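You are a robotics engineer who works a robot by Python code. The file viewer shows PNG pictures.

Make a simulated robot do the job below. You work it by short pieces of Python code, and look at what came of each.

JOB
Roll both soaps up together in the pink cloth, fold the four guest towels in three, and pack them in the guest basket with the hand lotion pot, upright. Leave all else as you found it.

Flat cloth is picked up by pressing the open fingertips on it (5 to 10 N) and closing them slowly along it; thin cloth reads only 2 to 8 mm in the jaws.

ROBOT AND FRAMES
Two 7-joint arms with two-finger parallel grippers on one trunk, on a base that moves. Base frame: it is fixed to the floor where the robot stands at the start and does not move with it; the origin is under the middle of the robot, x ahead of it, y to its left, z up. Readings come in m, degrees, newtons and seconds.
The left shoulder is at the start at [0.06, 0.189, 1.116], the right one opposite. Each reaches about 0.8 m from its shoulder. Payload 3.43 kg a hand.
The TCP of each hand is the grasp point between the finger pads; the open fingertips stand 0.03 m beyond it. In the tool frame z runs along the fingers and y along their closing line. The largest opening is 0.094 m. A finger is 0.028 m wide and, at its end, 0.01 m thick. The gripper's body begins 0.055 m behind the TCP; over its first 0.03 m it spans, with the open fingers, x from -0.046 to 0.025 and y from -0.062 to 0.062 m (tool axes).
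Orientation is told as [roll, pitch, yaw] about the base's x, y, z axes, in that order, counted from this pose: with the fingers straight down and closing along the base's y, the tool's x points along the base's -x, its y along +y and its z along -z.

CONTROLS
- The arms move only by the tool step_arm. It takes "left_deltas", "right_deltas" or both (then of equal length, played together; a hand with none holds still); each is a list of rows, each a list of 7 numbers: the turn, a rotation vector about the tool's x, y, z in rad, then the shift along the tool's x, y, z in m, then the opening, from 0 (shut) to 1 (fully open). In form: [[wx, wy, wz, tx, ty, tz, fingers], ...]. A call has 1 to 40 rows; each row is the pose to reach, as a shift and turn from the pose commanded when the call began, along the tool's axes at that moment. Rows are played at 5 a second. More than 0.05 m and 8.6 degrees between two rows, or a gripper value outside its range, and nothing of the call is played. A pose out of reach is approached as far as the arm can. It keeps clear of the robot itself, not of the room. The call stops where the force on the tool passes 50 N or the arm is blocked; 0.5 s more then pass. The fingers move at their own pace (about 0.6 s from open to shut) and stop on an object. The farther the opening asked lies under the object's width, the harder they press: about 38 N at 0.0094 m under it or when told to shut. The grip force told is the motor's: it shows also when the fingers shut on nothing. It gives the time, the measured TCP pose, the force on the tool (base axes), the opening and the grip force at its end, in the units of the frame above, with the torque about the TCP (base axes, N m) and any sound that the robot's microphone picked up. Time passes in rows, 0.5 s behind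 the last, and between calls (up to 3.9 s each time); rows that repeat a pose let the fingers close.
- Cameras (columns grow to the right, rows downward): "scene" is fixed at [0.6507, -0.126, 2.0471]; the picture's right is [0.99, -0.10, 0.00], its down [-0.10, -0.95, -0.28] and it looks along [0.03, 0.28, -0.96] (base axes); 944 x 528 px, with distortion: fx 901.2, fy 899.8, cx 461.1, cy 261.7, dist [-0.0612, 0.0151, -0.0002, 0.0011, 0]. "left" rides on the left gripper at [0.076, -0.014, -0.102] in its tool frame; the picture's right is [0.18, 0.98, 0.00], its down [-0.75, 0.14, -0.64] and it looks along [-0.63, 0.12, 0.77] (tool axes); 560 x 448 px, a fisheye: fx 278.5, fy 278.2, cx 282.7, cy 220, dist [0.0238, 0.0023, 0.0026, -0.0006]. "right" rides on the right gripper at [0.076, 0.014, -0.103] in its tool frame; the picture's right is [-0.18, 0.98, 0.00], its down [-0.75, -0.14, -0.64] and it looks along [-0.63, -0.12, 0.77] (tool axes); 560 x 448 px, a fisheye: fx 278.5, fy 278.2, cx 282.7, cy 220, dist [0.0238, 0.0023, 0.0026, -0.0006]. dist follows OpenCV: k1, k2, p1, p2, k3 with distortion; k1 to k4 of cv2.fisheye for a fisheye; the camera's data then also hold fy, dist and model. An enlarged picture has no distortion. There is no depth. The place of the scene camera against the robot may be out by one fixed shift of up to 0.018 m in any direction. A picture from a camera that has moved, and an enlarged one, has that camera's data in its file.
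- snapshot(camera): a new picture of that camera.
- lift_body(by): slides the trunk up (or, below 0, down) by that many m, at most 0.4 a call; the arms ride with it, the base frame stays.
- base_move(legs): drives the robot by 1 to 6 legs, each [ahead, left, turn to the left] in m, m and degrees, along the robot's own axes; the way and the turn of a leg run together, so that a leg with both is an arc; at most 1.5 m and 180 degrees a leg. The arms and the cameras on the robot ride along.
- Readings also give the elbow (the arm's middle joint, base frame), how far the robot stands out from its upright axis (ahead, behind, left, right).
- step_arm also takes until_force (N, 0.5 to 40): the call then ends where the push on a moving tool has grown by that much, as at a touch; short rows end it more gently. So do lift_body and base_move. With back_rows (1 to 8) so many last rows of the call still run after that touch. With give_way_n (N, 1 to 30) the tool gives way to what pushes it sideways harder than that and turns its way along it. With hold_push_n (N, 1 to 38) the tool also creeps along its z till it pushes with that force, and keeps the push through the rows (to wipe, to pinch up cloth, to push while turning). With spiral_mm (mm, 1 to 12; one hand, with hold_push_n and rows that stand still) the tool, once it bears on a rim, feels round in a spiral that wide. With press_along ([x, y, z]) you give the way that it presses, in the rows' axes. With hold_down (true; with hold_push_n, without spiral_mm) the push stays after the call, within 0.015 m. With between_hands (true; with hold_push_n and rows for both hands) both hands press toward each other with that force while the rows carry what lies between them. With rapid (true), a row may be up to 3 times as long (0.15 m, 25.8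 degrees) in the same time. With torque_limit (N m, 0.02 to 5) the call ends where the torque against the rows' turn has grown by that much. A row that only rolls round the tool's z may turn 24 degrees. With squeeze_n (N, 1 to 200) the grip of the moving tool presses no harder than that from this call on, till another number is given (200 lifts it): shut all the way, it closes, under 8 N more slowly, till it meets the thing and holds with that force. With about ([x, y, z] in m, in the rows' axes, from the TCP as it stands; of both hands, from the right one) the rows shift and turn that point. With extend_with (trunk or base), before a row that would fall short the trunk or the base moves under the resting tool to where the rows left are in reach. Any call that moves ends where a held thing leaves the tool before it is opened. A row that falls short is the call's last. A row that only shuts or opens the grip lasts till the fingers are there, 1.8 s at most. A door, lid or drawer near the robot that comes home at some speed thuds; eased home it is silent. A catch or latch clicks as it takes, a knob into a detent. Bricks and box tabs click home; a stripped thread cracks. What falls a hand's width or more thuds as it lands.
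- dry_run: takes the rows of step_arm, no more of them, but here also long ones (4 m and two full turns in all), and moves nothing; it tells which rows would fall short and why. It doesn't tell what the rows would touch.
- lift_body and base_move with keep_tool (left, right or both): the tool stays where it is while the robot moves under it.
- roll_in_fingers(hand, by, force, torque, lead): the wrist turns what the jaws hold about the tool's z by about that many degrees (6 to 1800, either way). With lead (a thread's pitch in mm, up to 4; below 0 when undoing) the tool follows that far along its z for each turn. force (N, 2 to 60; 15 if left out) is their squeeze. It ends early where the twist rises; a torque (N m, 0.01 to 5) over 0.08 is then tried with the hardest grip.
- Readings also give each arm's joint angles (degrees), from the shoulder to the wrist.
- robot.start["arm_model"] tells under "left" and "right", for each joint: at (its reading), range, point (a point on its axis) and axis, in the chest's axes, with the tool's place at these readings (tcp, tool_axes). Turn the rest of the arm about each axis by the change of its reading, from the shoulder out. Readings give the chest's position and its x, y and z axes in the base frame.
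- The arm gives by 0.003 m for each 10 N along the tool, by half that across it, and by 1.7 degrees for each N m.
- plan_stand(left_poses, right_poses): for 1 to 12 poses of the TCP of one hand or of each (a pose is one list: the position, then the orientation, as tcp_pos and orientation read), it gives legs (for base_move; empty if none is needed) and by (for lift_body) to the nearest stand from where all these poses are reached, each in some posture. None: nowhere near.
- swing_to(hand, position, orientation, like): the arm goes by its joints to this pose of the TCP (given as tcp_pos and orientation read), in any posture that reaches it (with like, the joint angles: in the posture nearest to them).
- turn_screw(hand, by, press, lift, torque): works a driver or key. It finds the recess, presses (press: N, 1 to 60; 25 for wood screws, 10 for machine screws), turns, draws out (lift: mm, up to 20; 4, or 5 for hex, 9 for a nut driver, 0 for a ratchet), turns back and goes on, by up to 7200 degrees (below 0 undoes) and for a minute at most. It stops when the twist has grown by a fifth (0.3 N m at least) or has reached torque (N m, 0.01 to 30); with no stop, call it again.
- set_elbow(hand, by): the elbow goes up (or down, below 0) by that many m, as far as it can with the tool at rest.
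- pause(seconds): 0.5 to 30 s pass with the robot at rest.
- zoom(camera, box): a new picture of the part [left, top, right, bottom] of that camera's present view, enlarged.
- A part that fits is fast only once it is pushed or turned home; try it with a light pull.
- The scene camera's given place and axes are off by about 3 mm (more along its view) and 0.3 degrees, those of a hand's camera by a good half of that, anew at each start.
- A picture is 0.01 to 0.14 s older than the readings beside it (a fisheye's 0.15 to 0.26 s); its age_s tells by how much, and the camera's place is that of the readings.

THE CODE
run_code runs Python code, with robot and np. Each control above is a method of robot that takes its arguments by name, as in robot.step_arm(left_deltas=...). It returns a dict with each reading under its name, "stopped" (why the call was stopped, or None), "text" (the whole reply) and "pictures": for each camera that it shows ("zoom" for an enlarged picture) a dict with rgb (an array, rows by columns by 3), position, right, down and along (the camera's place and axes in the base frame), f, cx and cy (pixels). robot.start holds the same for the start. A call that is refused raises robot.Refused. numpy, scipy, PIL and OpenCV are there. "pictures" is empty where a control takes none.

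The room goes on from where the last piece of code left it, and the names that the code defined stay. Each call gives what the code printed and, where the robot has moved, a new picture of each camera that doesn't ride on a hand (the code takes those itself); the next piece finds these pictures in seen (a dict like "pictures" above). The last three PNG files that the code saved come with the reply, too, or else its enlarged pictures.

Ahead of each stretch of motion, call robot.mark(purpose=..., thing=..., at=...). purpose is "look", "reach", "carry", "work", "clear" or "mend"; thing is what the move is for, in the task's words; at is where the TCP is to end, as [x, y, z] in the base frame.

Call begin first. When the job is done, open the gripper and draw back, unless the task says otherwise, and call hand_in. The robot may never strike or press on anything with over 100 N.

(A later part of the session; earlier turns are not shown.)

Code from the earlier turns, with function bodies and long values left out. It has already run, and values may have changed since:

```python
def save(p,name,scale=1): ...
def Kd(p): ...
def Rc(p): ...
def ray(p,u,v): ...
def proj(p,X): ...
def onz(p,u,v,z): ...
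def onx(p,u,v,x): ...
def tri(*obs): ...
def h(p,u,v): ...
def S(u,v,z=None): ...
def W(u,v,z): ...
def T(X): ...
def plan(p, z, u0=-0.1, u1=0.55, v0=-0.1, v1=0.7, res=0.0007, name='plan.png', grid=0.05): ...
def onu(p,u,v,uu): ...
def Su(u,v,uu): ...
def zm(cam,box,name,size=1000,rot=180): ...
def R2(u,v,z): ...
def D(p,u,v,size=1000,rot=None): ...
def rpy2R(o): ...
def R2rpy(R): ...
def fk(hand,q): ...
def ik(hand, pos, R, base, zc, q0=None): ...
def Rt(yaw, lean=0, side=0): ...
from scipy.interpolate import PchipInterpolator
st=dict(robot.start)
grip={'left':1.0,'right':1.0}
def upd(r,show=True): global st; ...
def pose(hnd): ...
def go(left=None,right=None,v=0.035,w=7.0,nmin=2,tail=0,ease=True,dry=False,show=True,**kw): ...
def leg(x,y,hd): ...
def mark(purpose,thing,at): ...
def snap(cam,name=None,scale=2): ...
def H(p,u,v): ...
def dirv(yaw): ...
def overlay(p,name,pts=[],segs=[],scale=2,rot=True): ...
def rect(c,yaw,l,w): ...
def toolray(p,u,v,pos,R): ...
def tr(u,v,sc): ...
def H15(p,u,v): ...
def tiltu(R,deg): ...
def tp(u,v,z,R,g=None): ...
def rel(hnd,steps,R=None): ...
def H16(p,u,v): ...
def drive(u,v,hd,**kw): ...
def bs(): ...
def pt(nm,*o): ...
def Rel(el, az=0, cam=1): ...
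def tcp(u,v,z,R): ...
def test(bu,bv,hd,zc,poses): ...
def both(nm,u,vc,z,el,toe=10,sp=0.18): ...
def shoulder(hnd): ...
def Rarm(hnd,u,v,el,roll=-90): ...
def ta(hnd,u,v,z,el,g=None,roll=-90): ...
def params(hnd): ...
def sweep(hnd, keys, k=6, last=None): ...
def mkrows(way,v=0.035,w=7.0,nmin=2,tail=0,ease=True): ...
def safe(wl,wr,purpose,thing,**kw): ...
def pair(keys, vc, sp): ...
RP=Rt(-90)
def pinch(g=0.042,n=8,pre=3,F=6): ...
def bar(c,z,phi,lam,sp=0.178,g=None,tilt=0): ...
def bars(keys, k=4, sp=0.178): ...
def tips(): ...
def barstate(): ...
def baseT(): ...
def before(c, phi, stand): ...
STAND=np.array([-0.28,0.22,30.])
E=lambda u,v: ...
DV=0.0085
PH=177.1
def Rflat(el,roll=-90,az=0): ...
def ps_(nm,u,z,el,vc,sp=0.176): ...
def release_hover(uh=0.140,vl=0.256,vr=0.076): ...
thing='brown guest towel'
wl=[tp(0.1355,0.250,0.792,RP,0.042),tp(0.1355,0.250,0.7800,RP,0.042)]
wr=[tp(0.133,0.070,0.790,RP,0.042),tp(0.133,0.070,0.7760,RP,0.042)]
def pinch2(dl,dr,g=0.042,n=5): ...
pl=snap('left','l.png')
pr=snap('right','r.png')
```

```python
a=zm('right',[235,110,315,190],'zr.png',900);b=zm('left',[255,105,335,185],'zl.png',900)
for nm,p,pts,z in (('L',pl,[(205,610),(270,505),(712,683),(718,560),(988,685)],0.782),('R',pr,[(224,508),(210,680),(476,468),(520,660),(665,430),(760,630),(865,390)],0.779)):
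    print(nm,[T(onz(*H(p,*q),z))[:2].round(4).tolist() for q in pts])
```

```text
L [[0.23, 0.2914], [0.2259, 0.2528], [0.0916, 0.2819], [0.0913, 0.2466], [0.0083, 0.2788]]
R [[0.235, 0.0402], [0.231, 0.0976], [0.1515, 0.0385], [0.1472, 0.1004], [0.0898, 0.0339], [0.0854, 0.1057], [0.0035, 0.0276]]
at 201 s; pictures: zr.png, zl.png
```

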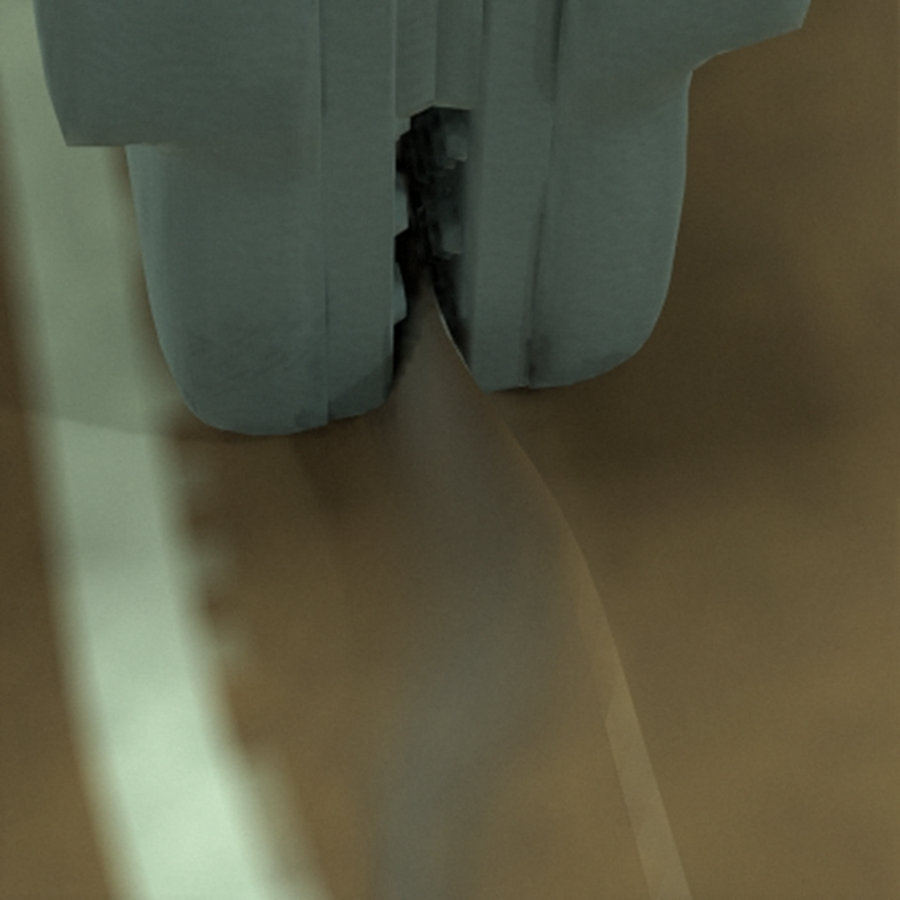

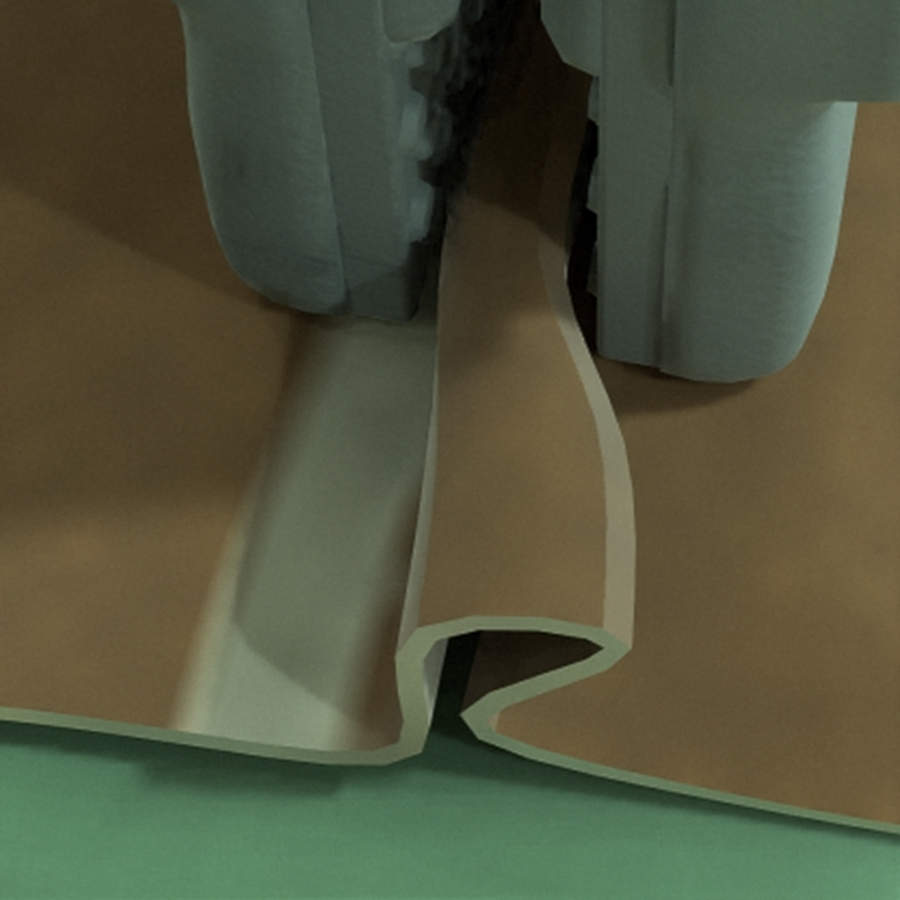

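```python
def bars2(keys,k=4,sp=0.176):
    # keys: (cu,cv,z,phi,lam,tilt,dz right minus left[,spacing]); the first is the present state
    K=np.array([list(q)+([sp] if len(q)==7 else []) for q in keys],float);n=len(K)-1;Q=PchipInterpolator(np.arange(n+1),K)(np.arange(1,n*k+1)/k)
    L=[bar(q[:2],q[2]-q[6]/2,q[3],q[4],q[7],None,q[5])[0] for q in Q];Rr=[bar(q[:2],q[2]+q[6]/2,q[3],q[4],q[7],None,q[5])[1] for q in Q];return L,Rr
def liftkeys(dz):
    s0=barstate();a,b=tips();cA,phA=before((0.17,0.43),180,STAND)
    return [(s0[0],s0[1],s0[2],s0[3],0,0,b[2]-a[2],s0[4]),(s0[0]-0.004,s0[1],0.83,90,0,0,dz/2,0.178),(0.09,0.16,0.94,104,4,0,dz),(0.06,0.135,1.04,128,9,0,dz),(cA[0],cA[1],1.075,phA,12,0,dz)]
keys=liftkeys(0.008);print(np.round(keys[-1],3))
wl,wr=bars2(keys,sp=0.175)
r=safe(wl,wr,'carry',thing,v=[0.014]*4+[0.026]*12,w=6)
pl=snap('left','l.png');pr=snap('right','r.png');print(tips())
```

```text
[  0.058   0.116   1.075 150.1    12.      0.      0.008]
19 rows; every row is in reach
t 205.8 stopped None
  left T [-0.023   0.1622  1.0981] rpy [-0.3, -11.7, -42.2] F [-0.3, -0.1, 0.0] w 0.0071 gf 28.3 q [-27.5, 13.7, 17.9, 106.9, 1.5, 29.8, -3.4]
  right T [0.1274 0.0742 1.106 ] rpy [0.0, -12.1, -42.7] F [-1.1, 0.3, -0.3] w 0.0022 gf 22.9 q [-15.1, 35.6, 11.3, 74.8, -11.2, 50.1, 51.9]
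   left joints allow a turn about the tool's z of: [160.0, -170.0] | right joints allow a turn about the tool's z of: [120.0, -220.0]
[array([-0.0178,  0.159 ,  1.0687]), array([0.1328, 0.0711, 1.0767])]
at 207 s; pictures: scene, l.png, r.png
```

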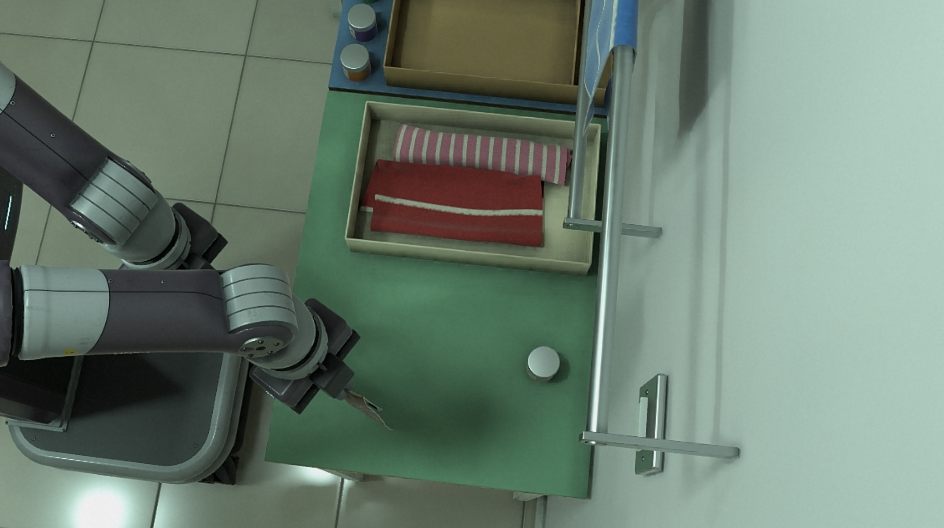

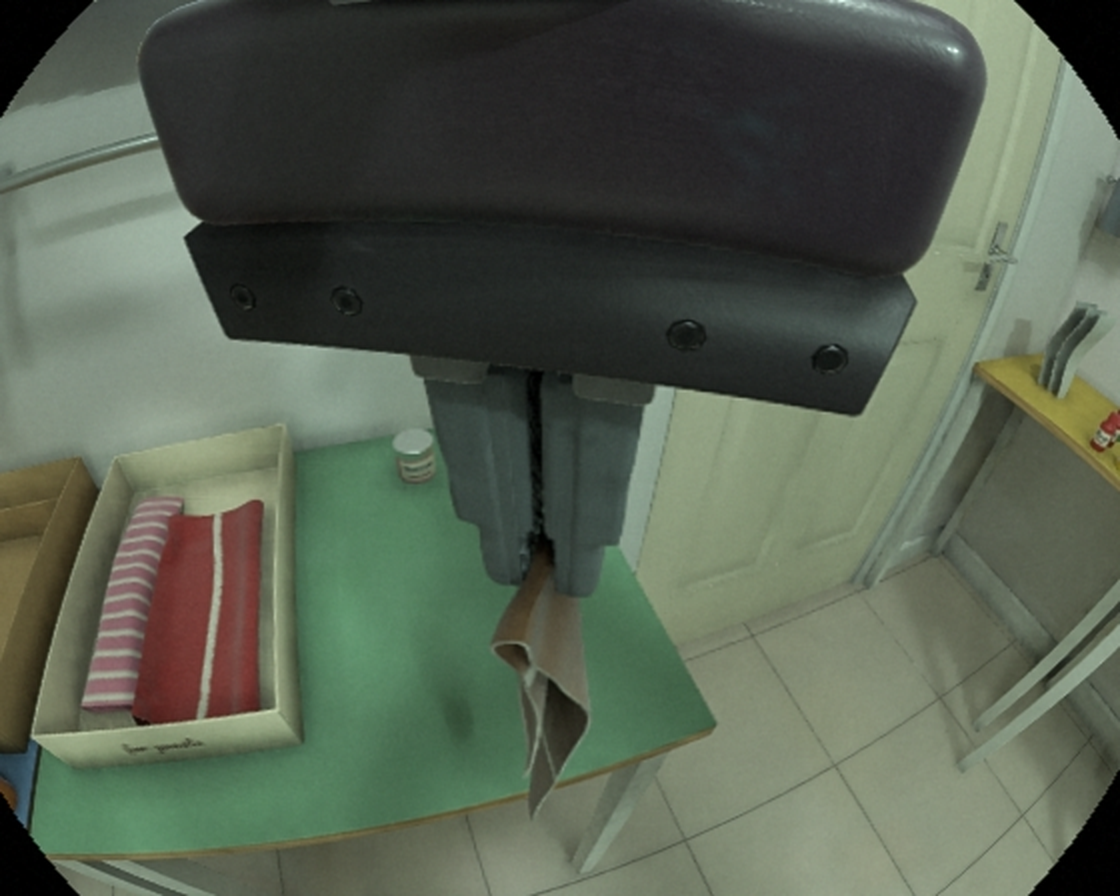

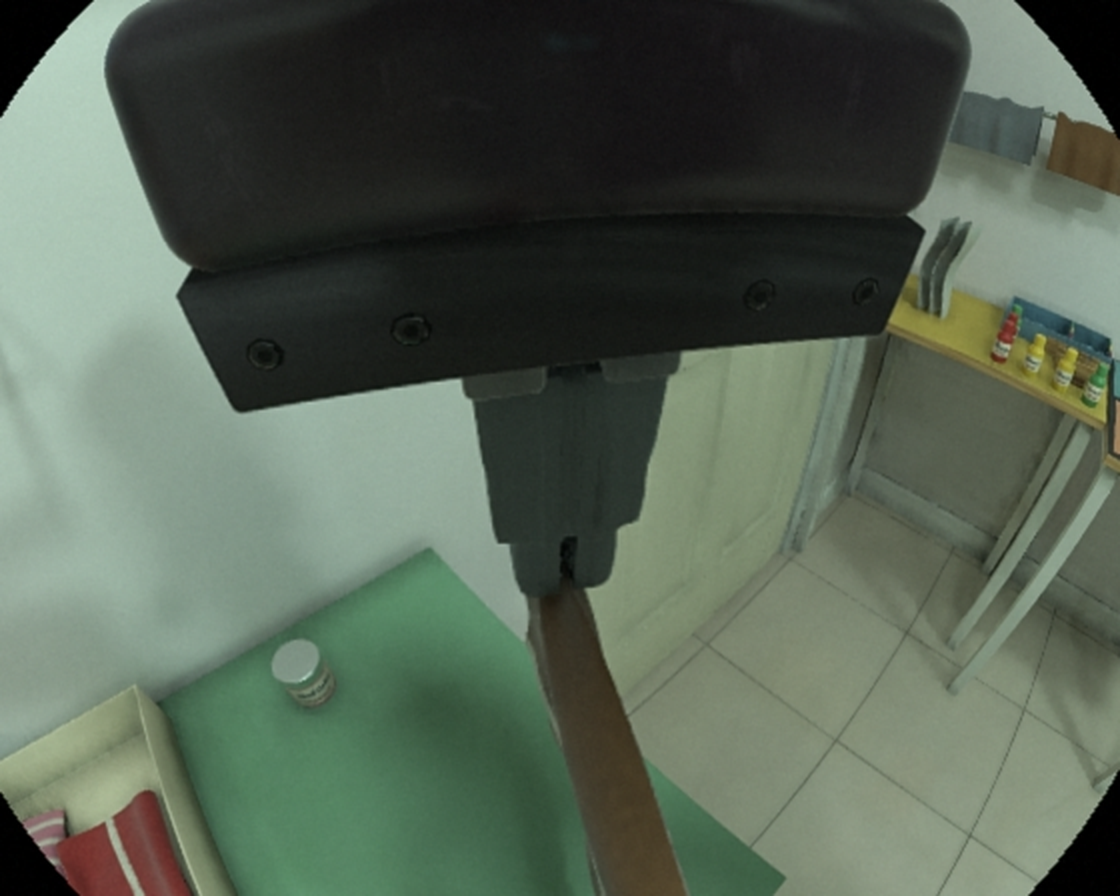

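```python
mark('carry',thing,W(0.085,0.43,1.10))
r=drive(*STAND)
pl=snap('left','l.png');pr=snap('right','r.png');print(tips(),barstate())
```

```text
t 209.6 stopped None
  left T [0.0787 0.4306 1.0982] rpy [-0.4, -11.7, -12.3] F [-0.2, -0.3, 0.0] w 0.0068 gf 27.9 q [-27.4, 13.7, 17.8, 106.9, 1.6, 29.8, -3.7]
  right T [0.253  0.4287 1.1052] rpy [0.0, -12.1, -12.9] F [-1.2, -0.3, -0.2] w 0.0022 gf 23.9 q [-15.1, 35.7, 11.3, 74.8, -11.2, 50.2, 52.0]
base T [-0.2783  0.2207] hd 30.1 chest z 1.2077
[array([0.0848, 0.4304, 1.0688]), array([0.2593, 0.4287, 1.0759])] [np.float64(0.17203870042741146), np.float64(0.4295494780510204), np.float64(1.0723452672338318), np.float64(179.40962184335152), np.float64(0.17443264497881647)]
at 211 s; pictures: scene, l.png, r.png
```

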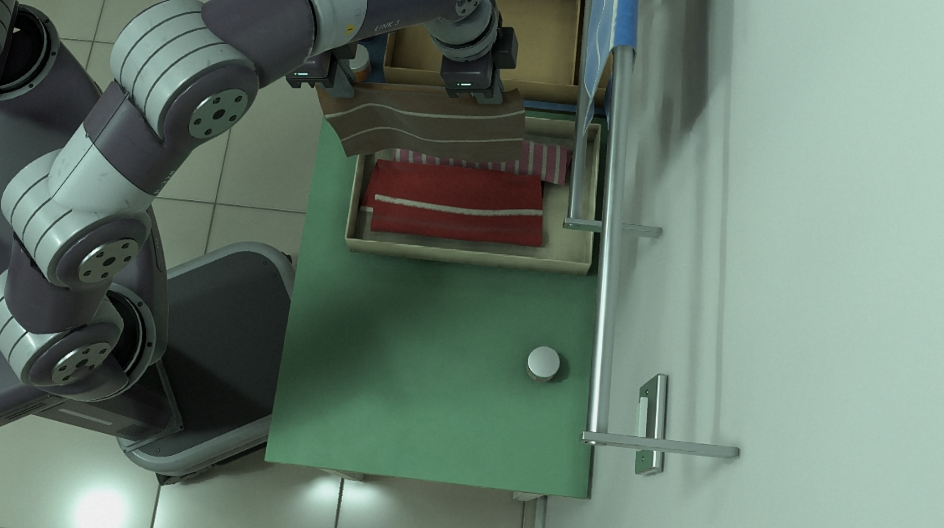

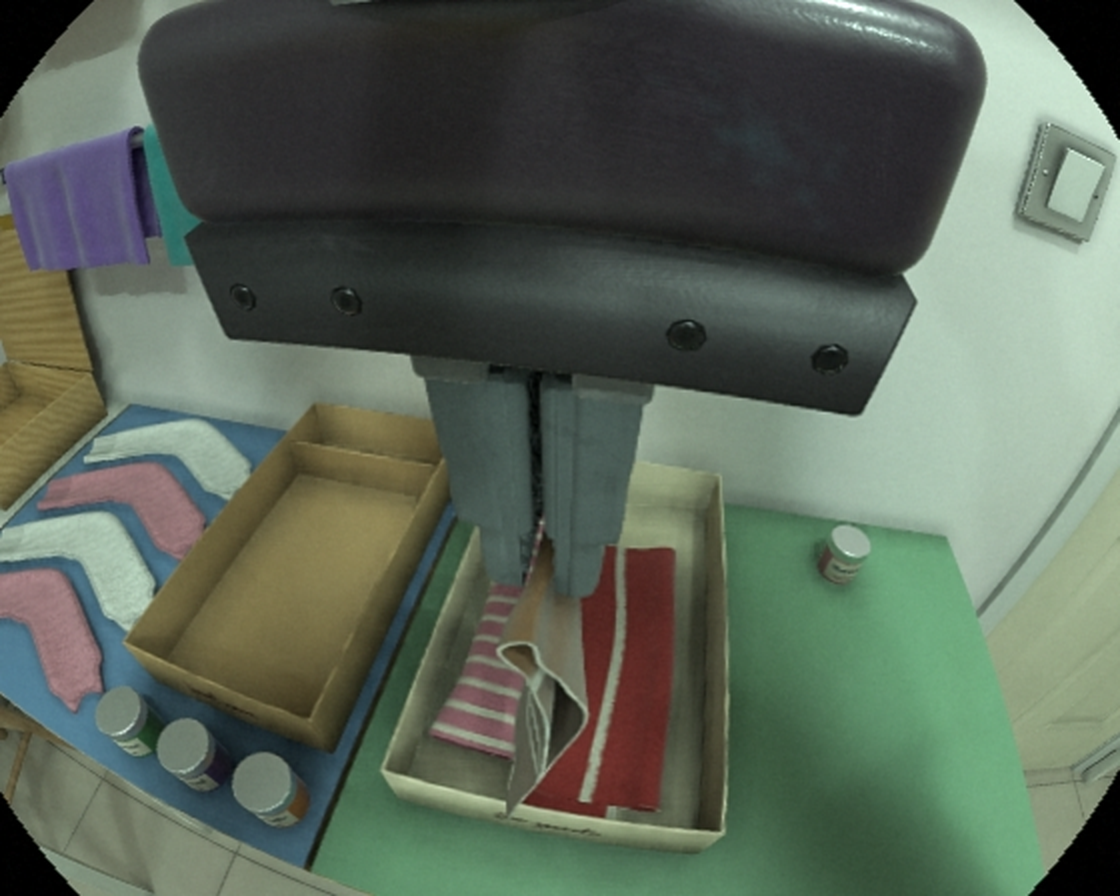

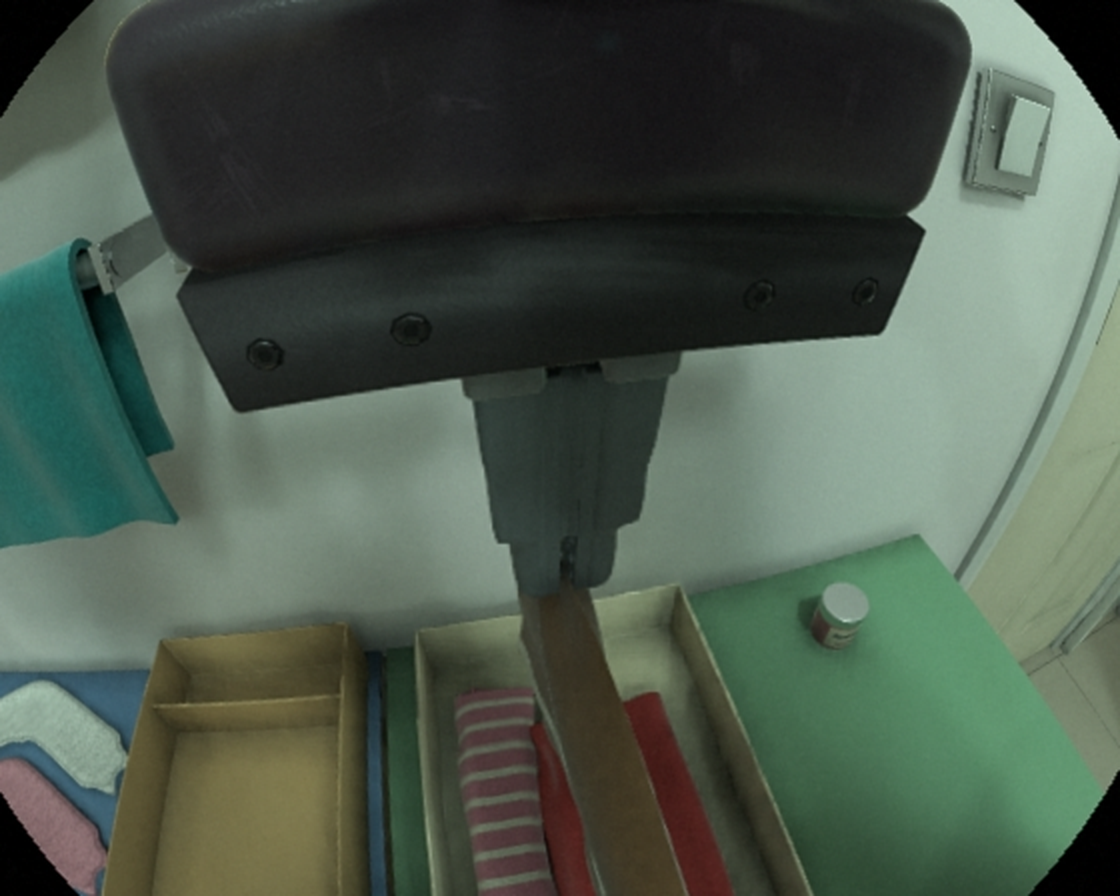

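```python
ps=snap('scene');pz=zm('scene',[295,60,555,200],'z.png',1300);b=zm('left',[245,30,335,140],'zl.png',900)
for z in (0.85,0.86,0.87): print(z,T(onz(ps,346,156,z)),T(onz(ps,523,158,z)))
print(tri((ps,346,156),H(pl,507,812))[1],T(tri((ps,346,156),H(pl,507,812))[0]))
for nm,x,y,z in (('Ltip',340,97,1.069),('Rtip',488,103,1.076),('top near',317,85,1.078),('top far',520,90,1.078)): print(nm,T(onz(ps,x,y,z)))
```

```text
0.85 [0.0584 0.4337 0.85  ] [0.3113 0.4605 0.85  ]
0.86 [0.0603 0.4296 0.86  ] [0.3111 0.4562 0.86  ]
0.87 [0.0622 0.4255 0.87  ] [0.3108 0.4519 0.87  ]
[0.0063, 0.0063] [0.0623 0.4381 0.8528]
Ltip [0.0804 0.4194 1.069 ]
Rtip [0.2578 0.4288 1.076 ]
top near [0.0523 0.4276 1.078 ]
top far [0.2938 0.4493 1.078 ]
at 213 s; pictures: z.png, zl.png
```

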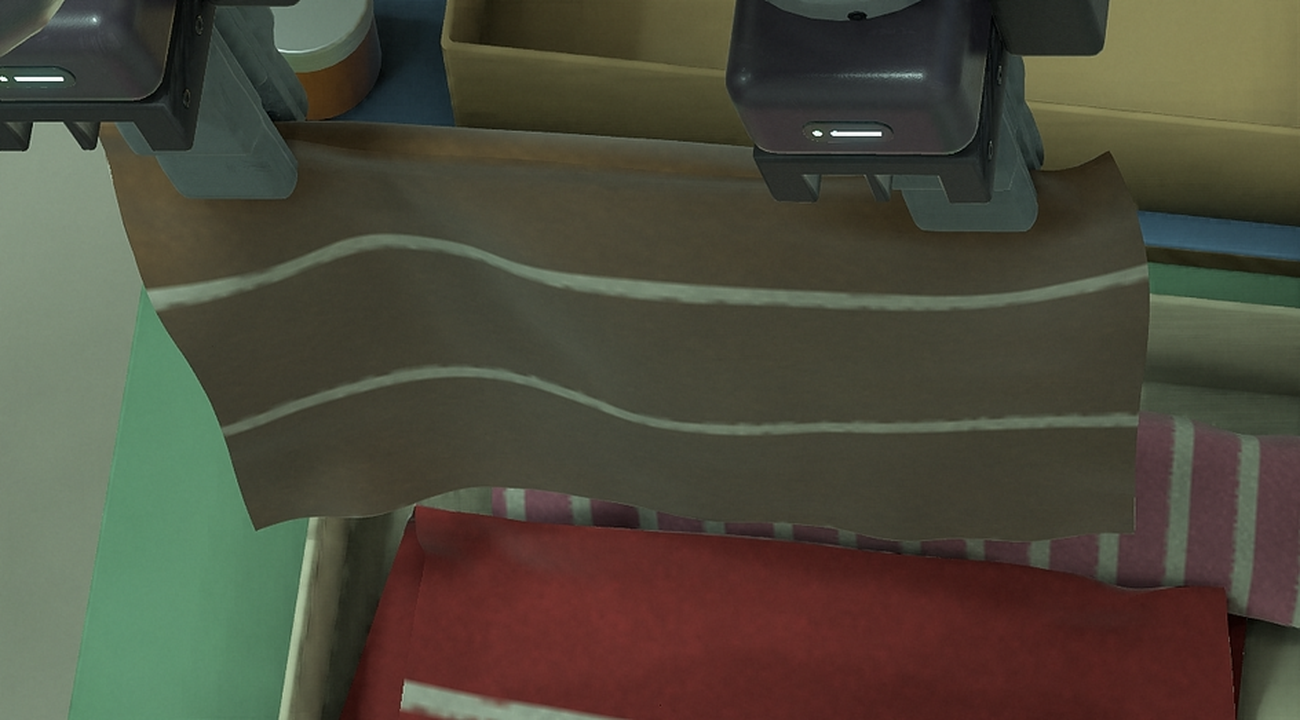

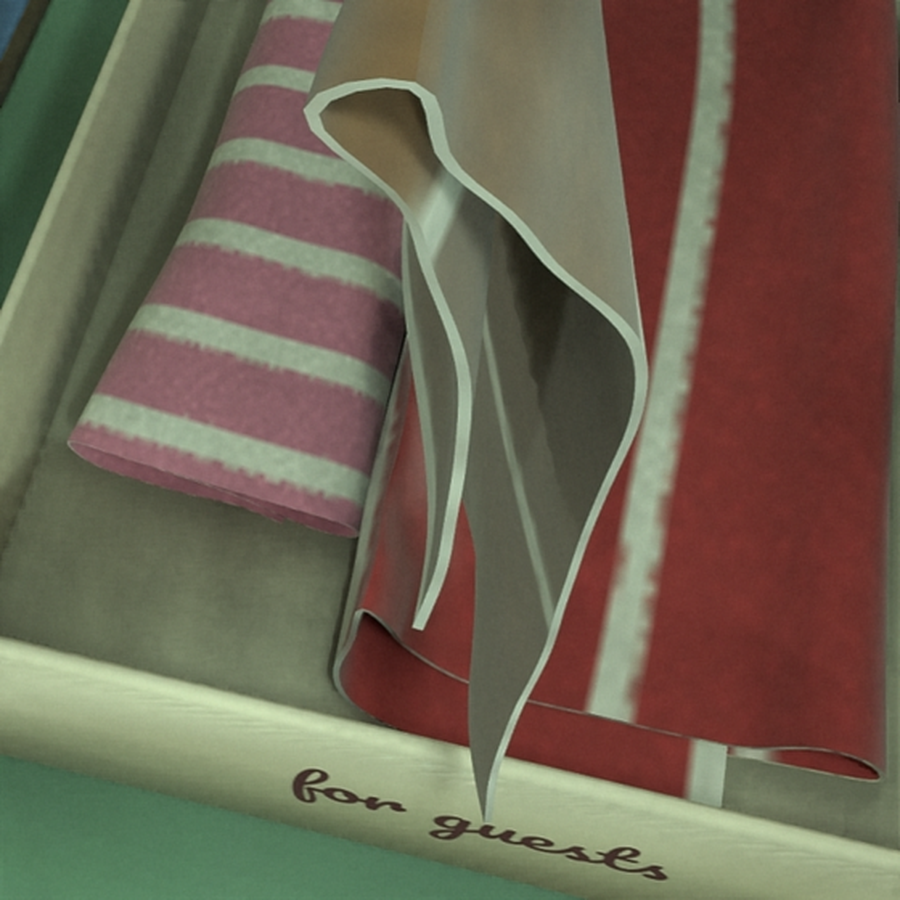

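```python
p,R=pose('right')
for z in (1.15,1.18,1.21):
    X=onz(ps,517,40,z);print(z,T(X),(R.T@(X-p)).round(3))
print('rail near side',T(onz(ps,569,200,1.157)),T(onz(ps,574,140,1.157)))
print('wrist at end of red',[T(onz(ps,551,117,z)) for z in (1.03,1.08)])
def lay1(cu,zf,dz,x0=0.445,lam=(10.5,9,7.5,4,1)):
    s0=barstate();a,b=tips()
    return [(s0[0],s0[1],s0[2],s0[3],12,0,b[2]-a[2],s0[4]),(cu-0.004,x0-DV,1.04+zf,PH,lam[0],0,dz),(cu,x0-DV,1.0+zf,PH,lam[1],0,dz),(cu+0.002,x0-0.018-DV,0.975+zf,PH,lam[2],0,dz),(cu+0.005,x0-0.060-DV,0.934+zf,PH,lam[3],0,dz),(cu+0.008,x0-0.106-DV,0.897+zf,PH,lam[4],0,dz)]
for cu in (0.208,0.214):
    wl,wr=bars2(lay1(cu,0.004,0.007),sp=0.174);r=go(wl,wr,v=0.015,dry=True)
```

```text
1.15 [0.2835 0.4737 1.15  ] [-0.039  0.045 -0.037]
1.18 [0.2835 0.456  1.18  ] [-0.045  0.027 -0.067]
1.21 [0.2835 0.4383 1.21  ] [-0.052  0.01  -0.096]
rail near side [0.3569 0.2867 1.157 ] [0.3565 0.3559 1.157 ]
wrist at end of red [array([0.3361, 0.4419, 1.03  ]), array([0.3335, 0.4175, 1.08  ])]
18 rows; every row is in reach
18 rows; every row is in reach
at 213 s; pictures: scene
```

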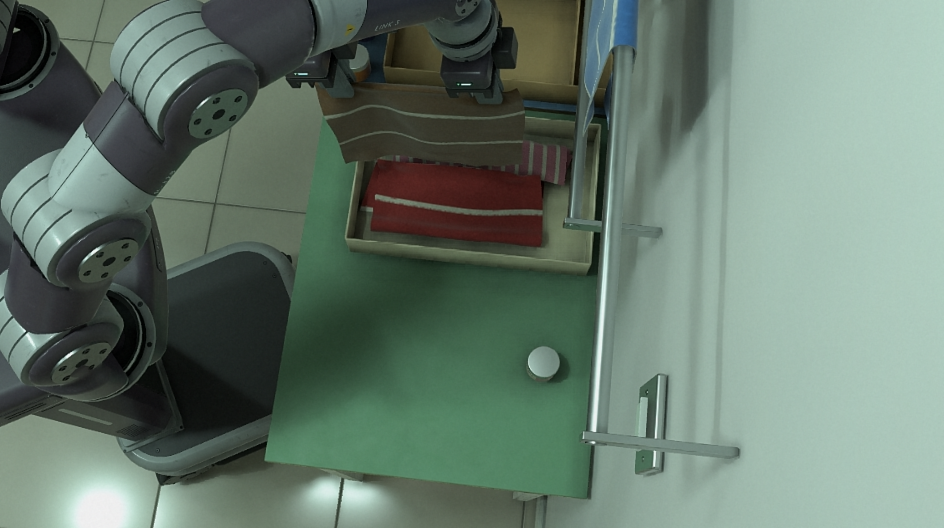

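```python
s0=barstate();a,b=tips();dz=0.007
keys=[(s0[0],s0[1],s0[2],s0[3],12,0,b[2]-a[2],s0[4]),(0.208,0.447-DV,1.055,PH,11,0,dz),(0.211,0.448-DV,1.010,PH,9.5,0,dz),(0.212,0.430-DV,0.983,PH,8,0,dz),(0.214,0.388-DV,0.942,PH,6,0,dz),(0.216,0.345-DV,0.908,PH,4.5,0,dz),(0.2165,0.335-DV,0.897,PH,4,0,dz)]
wl,wr=bars2(keys,sp=0.174)
r=safe(wl,wr,'work',thing,v=[0.012]*4+[0.013]*4+[0.014]*16)
pl=snap('left','l.png');pr=snap('right','r.png');pz=zm('scene',[330,100,630,300],'z.png');print(tips())
```

```text
21 rows; every row is in reach
t 218.5 stopped None
  left T [0.1276 0.3311 0.9224] rpy [0.0, -4.3, -15.3] F [0.7, -0.3, 0.3] w 0.0068 gf 28.0 q [-40.9, 46.4, 20.9, 83.2, -1.6, 25.1, 9.5]
  right T [0.3012 0.3224 0.9307] rpy [0.2, -4.3, -15.3] F [-1.0, 0.1, -0.1] w 0.0022 gf 23.7 q [0.5, 50.8, 19.5, 72.0, -3.8, 33.9, 35.3]
   left joints allow a turn about the tool's z of: [180.0, -160.0] | right joints allow a turn about the tool's z of: [130.0, -200.0]
[array([0.1299, 0.331 , 0.8925]), array([0.3035, 0.3223, 0.9008])]
at 219 s; pictures: scene, l.png, r.png, z.png
```

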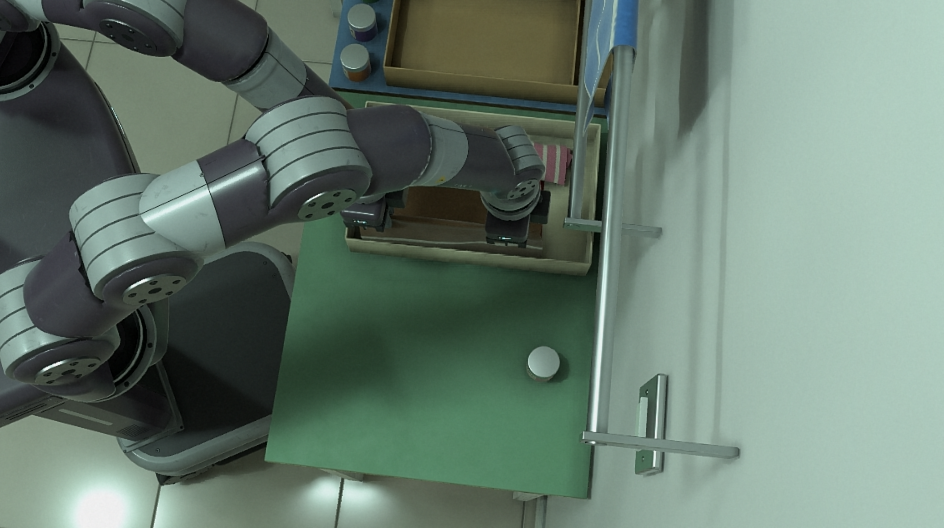

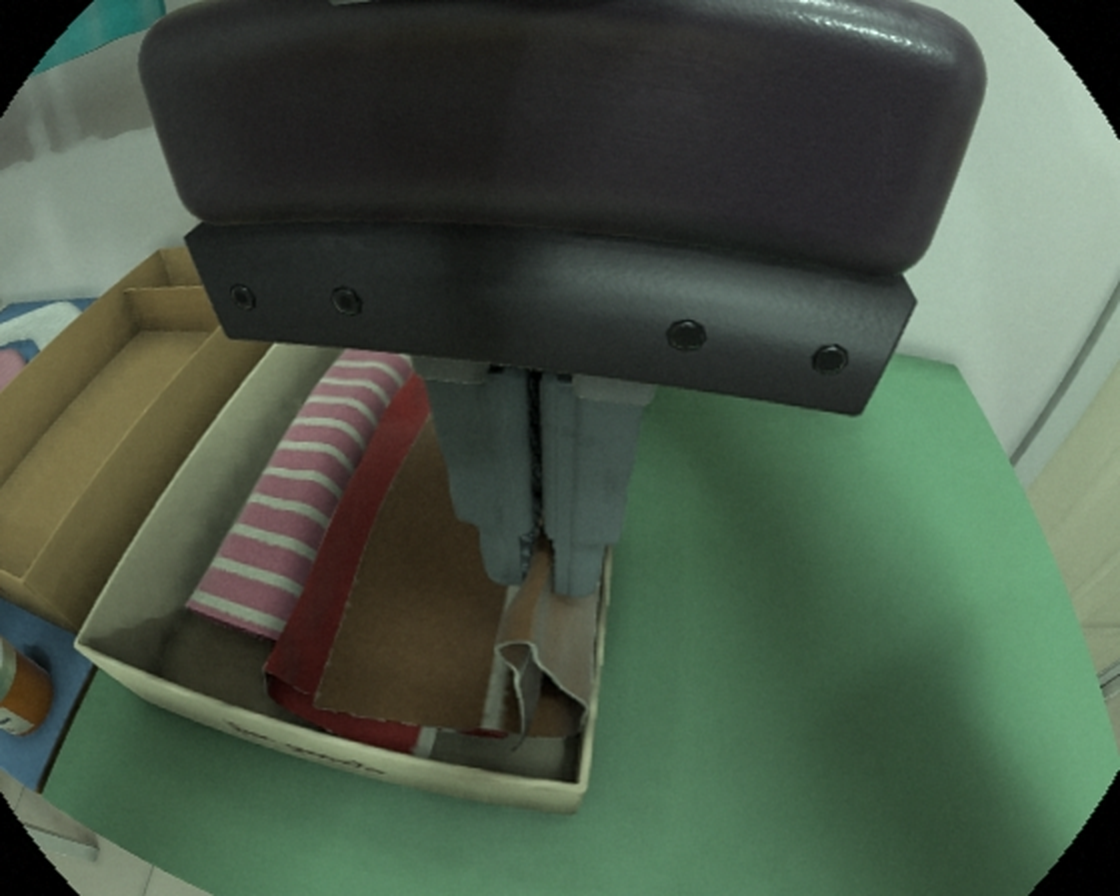

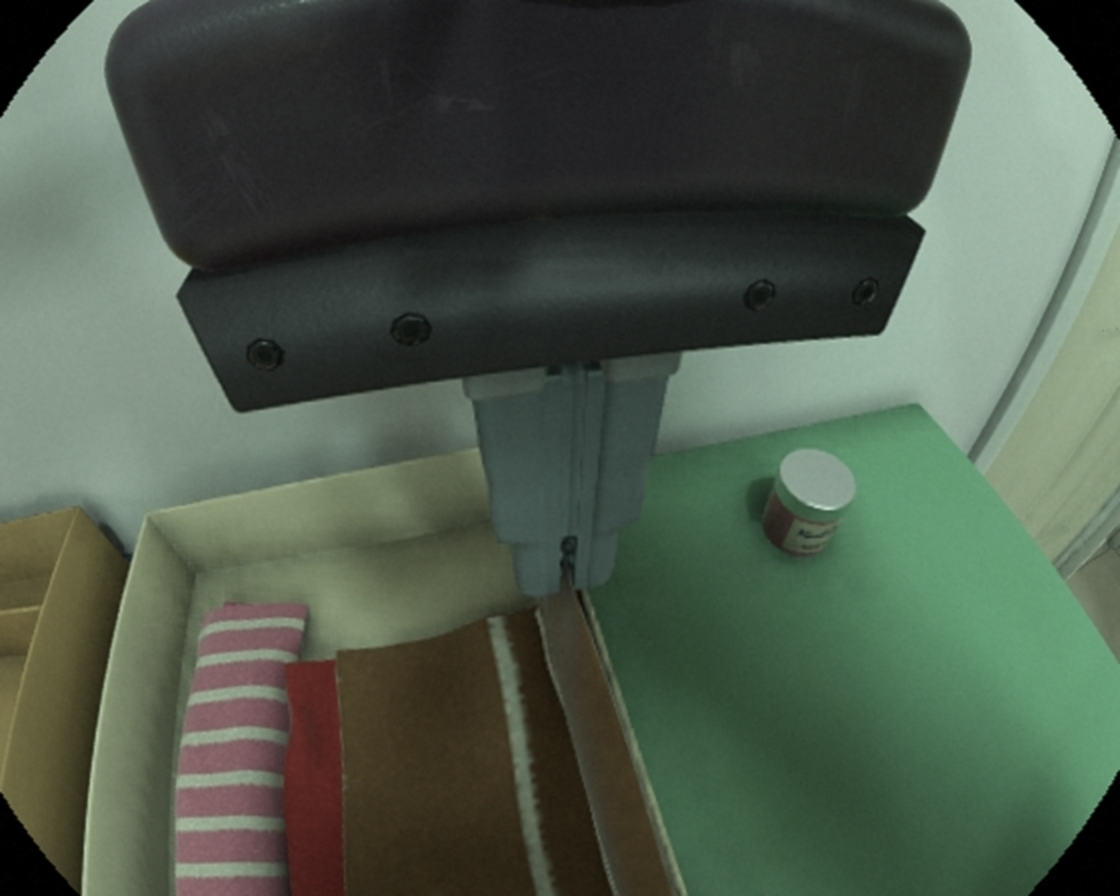

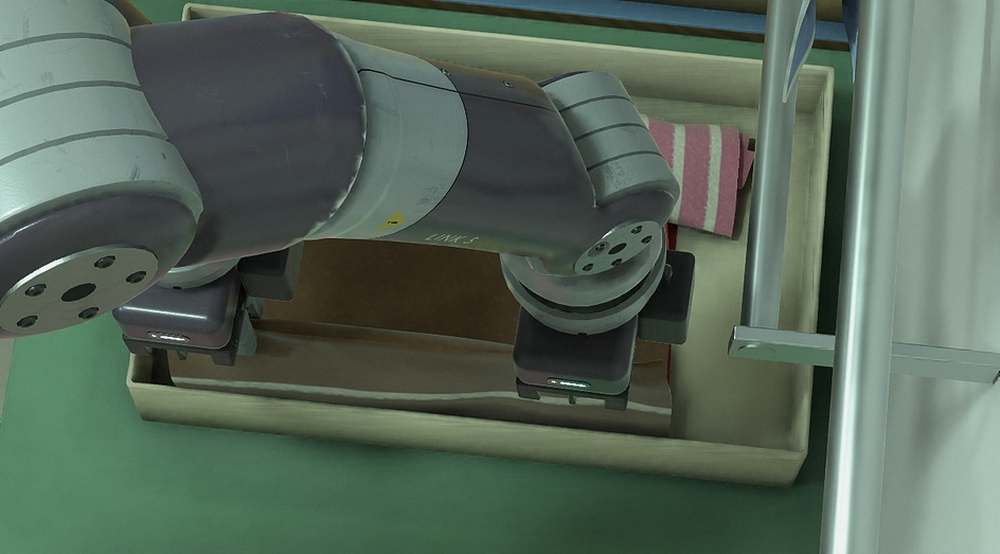

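```python
print('L',[T(onz(*H(pl,*q),0.791))[:2].round(4).tolist() for q in [(315,706),(360,560),(493,728),(578,735),(507,735)]])
print('R',[T(onz(*H(pr,*q),0.789))[:2].round(4).tolist() for q in [(336,651),(345,850),(497,618),(540,880)]])
b=zm('left',[245,50,335,140],'zl.png',1000)
print(tips())
```

```text
L [[0.0979, 0.4282], [0.1756, 0.433], [0.1052, 0.3506], [0.1074, 0.316], [0.1032, 0.3444]]
R [[0.3425, 0.4222], [0.248, 0.424], [0.3455, 0.3419], [0.2241, 0.3481]]
[array([0.1299, 0.331 , 0.8925]), array([0.3035, 0.3223, 0.9008])]
at 219 s; pictures: zl.png
```

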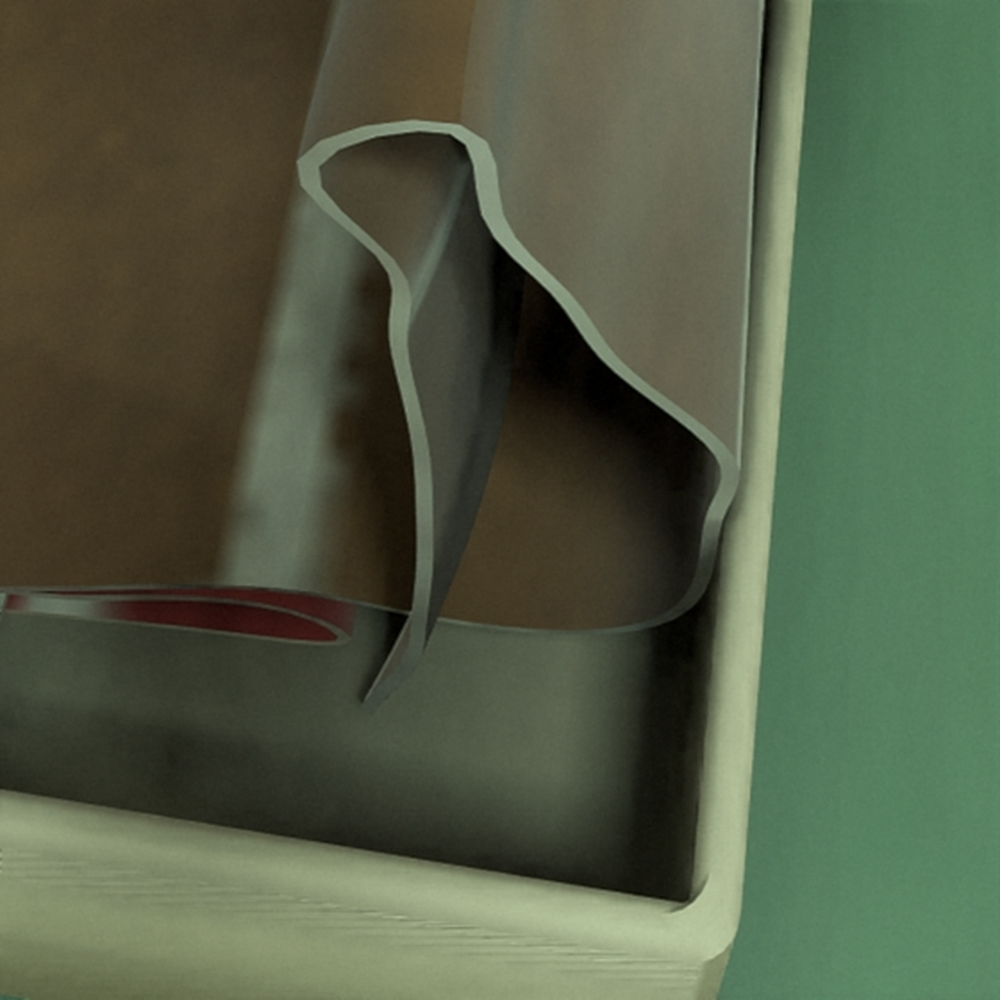

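```python
s0=barstate();a,b=tips()
keys=[(s0[0],s0[1],s0[2],s0[3],4,0,b[2]-a[2],s0[4]),(0.217,0.339-DV,0.886,PH,4,0,0.007),(0.2175,0.353-DV,0.876,PH,4,0,0.007),(0.218,0.373-DV,0.860,PH,3.5,0,0.006),(0.2185,0.396-DV,0.838,PH,2.5,0,0.005),(0.219,0.412-DV,0.822,PH,1.5,0,0.004),(0.219,0.421-DV,0.811,PH,1,0,0.003)]
wl,wr=bars2(keys,sp=0.174)
r=safe(wl,wr,'work',thing,v=0.011)
pl=snap('left','l.png');pr=snap('right','r.png');pz=zm('scene',[330,100,630,300],'z.png');print(tips())
```

```text
13 rows; every row is in reach
t 222.1 stopped None
  left T [0.1308 0.4178 0.8406] rpy [0.0, -0.9, -15.7] F [0.7, 0.0, 0.1] w 0.0068 gf 27.6 q [-29.6, 60.0, 21.2, 73.7, 0.0, 24.0, -3.5]
  right T [0.3053 0.4091 0.8422] rpy [-0.2, -1.0, -15.5] F [-0.5, 0.0, -0.1] w 0.0022 gf 23.9 q [-6.8, 79.5, 8.7, 44.5, -1.1, 46.5, 40.5]
   left joints allow a turn about the tool's z of: [160.0, -170.0] | right joints allow a turn about the tool's z of: [130.0, -210.0]
[array([0.1313, 0.4177, 0.8106]), array([0.3058, 0.409 , 0.8122])]
at 222 s; pictures: scene, l.png, r.png, z.png
```

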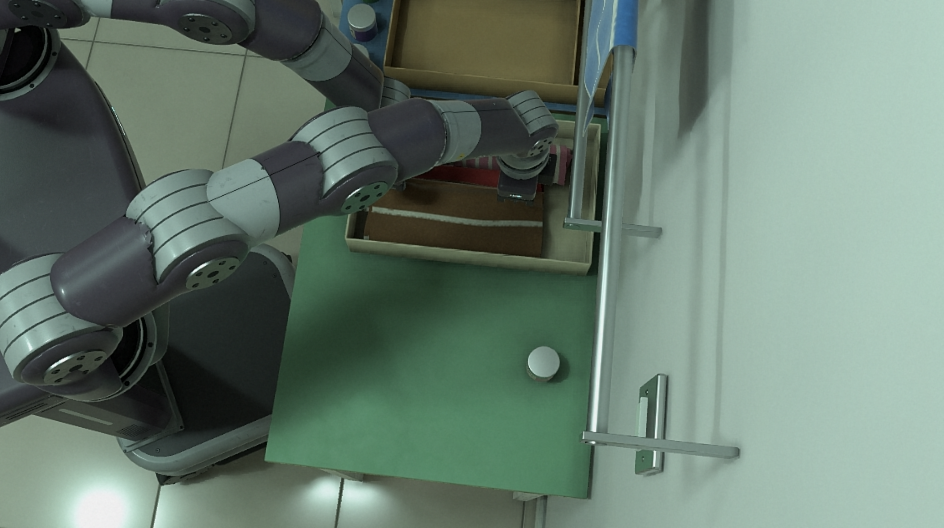

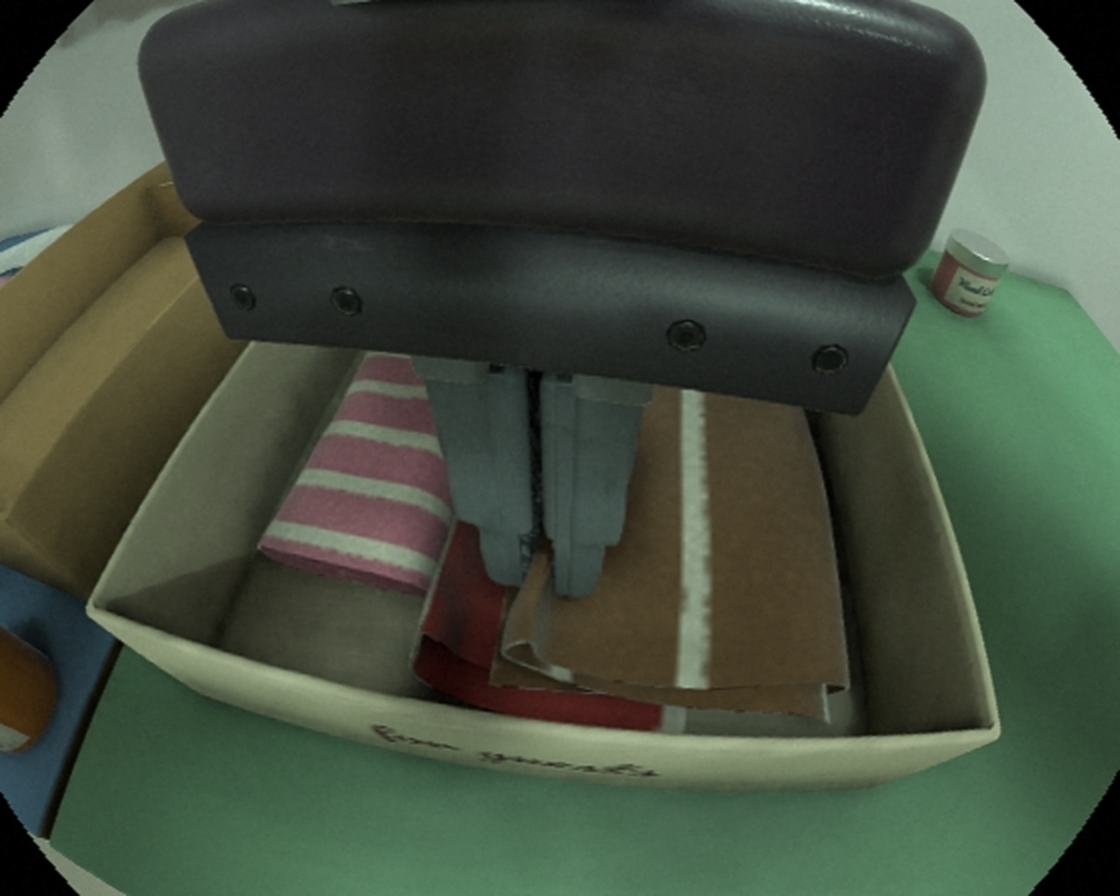

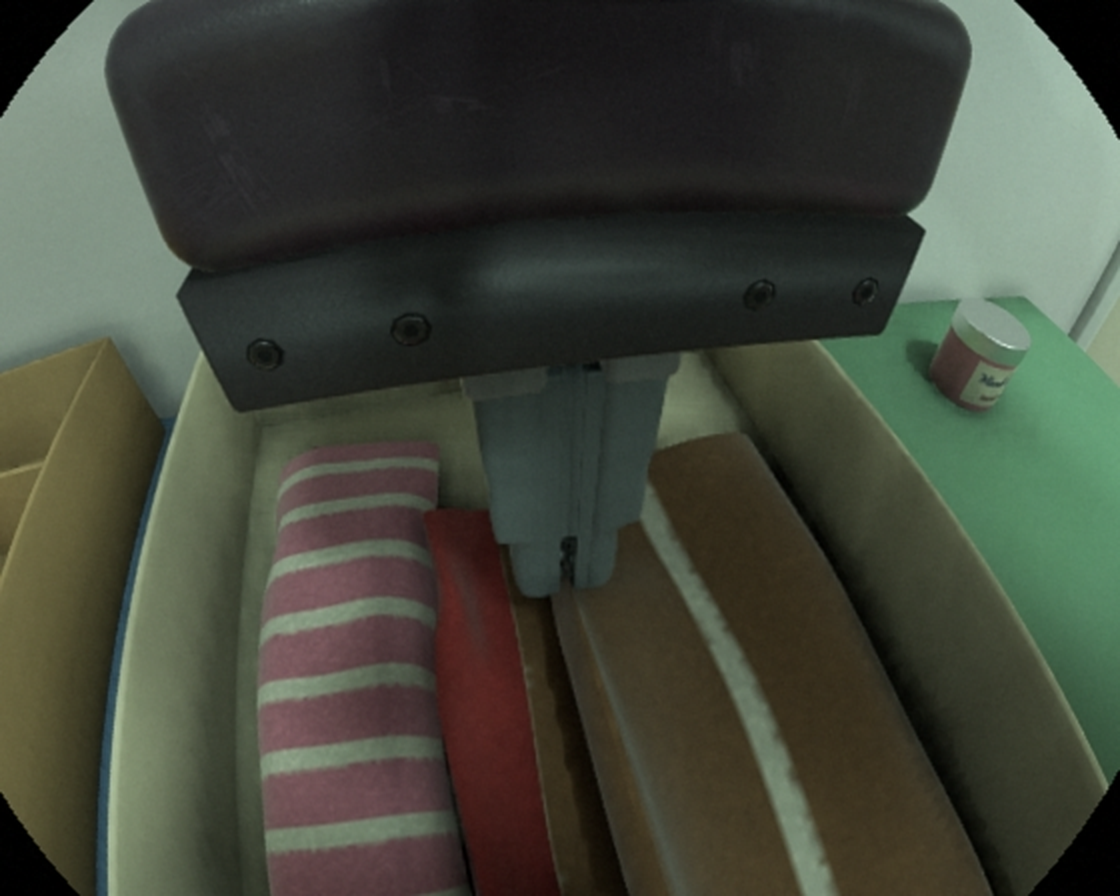

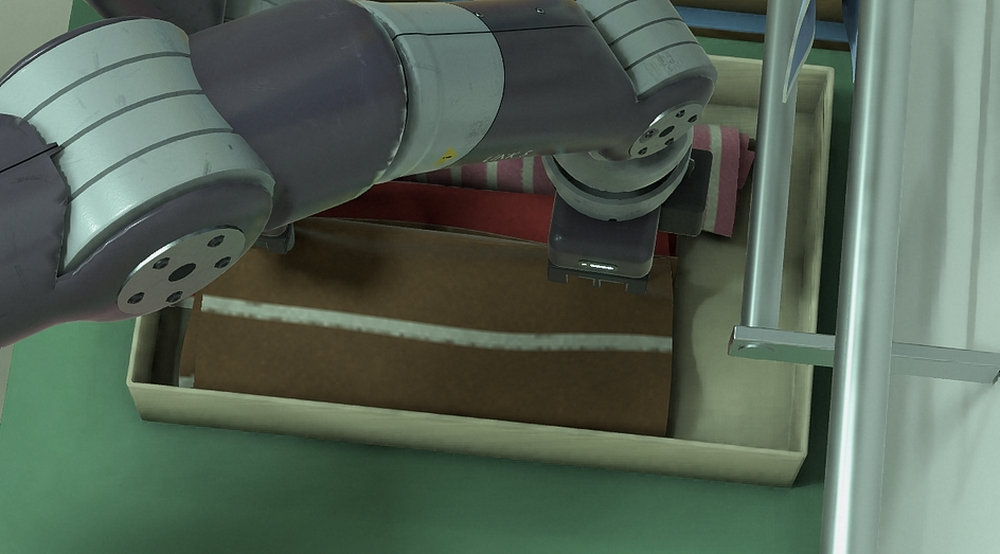

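```python
def letgo(g=0.018):
    steps=[(0,0.001,-0.001,g*0.7),(0,0.003,0.0,g),(0,0.009,0.005,g),(0,0.018,0.014,g),(0,0.021,0.033,0.022),(-0.008,0.015,0.072,0.03)]
    return safe(rel('left',steps),rel('right',steps),'clear',thing,v=[0.0012,0.0015,0.005,0.007,0.014,0.025],ease=False)
r=letgo()
pl=snap('left','l.png');pr=snap('right','r.png');pz=zm('scene',[330,100,630,300],'z.png')
```

```text
10 rows; every row is in reach
t 225.3 stopped None
  left T [0.1232 0.4323 0.9126] rpy [-0.1, -0.7, -15.7] F [-0.1, -0.2, 0.0] w 0.0298 gf 0.1 q [-27.7, 47.7, 21.3, 82.2, 0.3, 27.9, -5.7]
  right T [0.2972 0.4232 0.9144] rpy [-0.2, -0.8, -15.6] F [0.1, 0.1, 0.0] w 0.0301 gf 0.1 q [-8.4, 68.3, 9.5, 51.8, -1.0, 49.9, 42.1]
   left joints allow a turn about the tool's z of: [160.0, -170.0] | right joints allow a turn about the tool's z of: [130.0, -210.0]
at 225 s; pictures: scene, l.png, r.png, z.png
```

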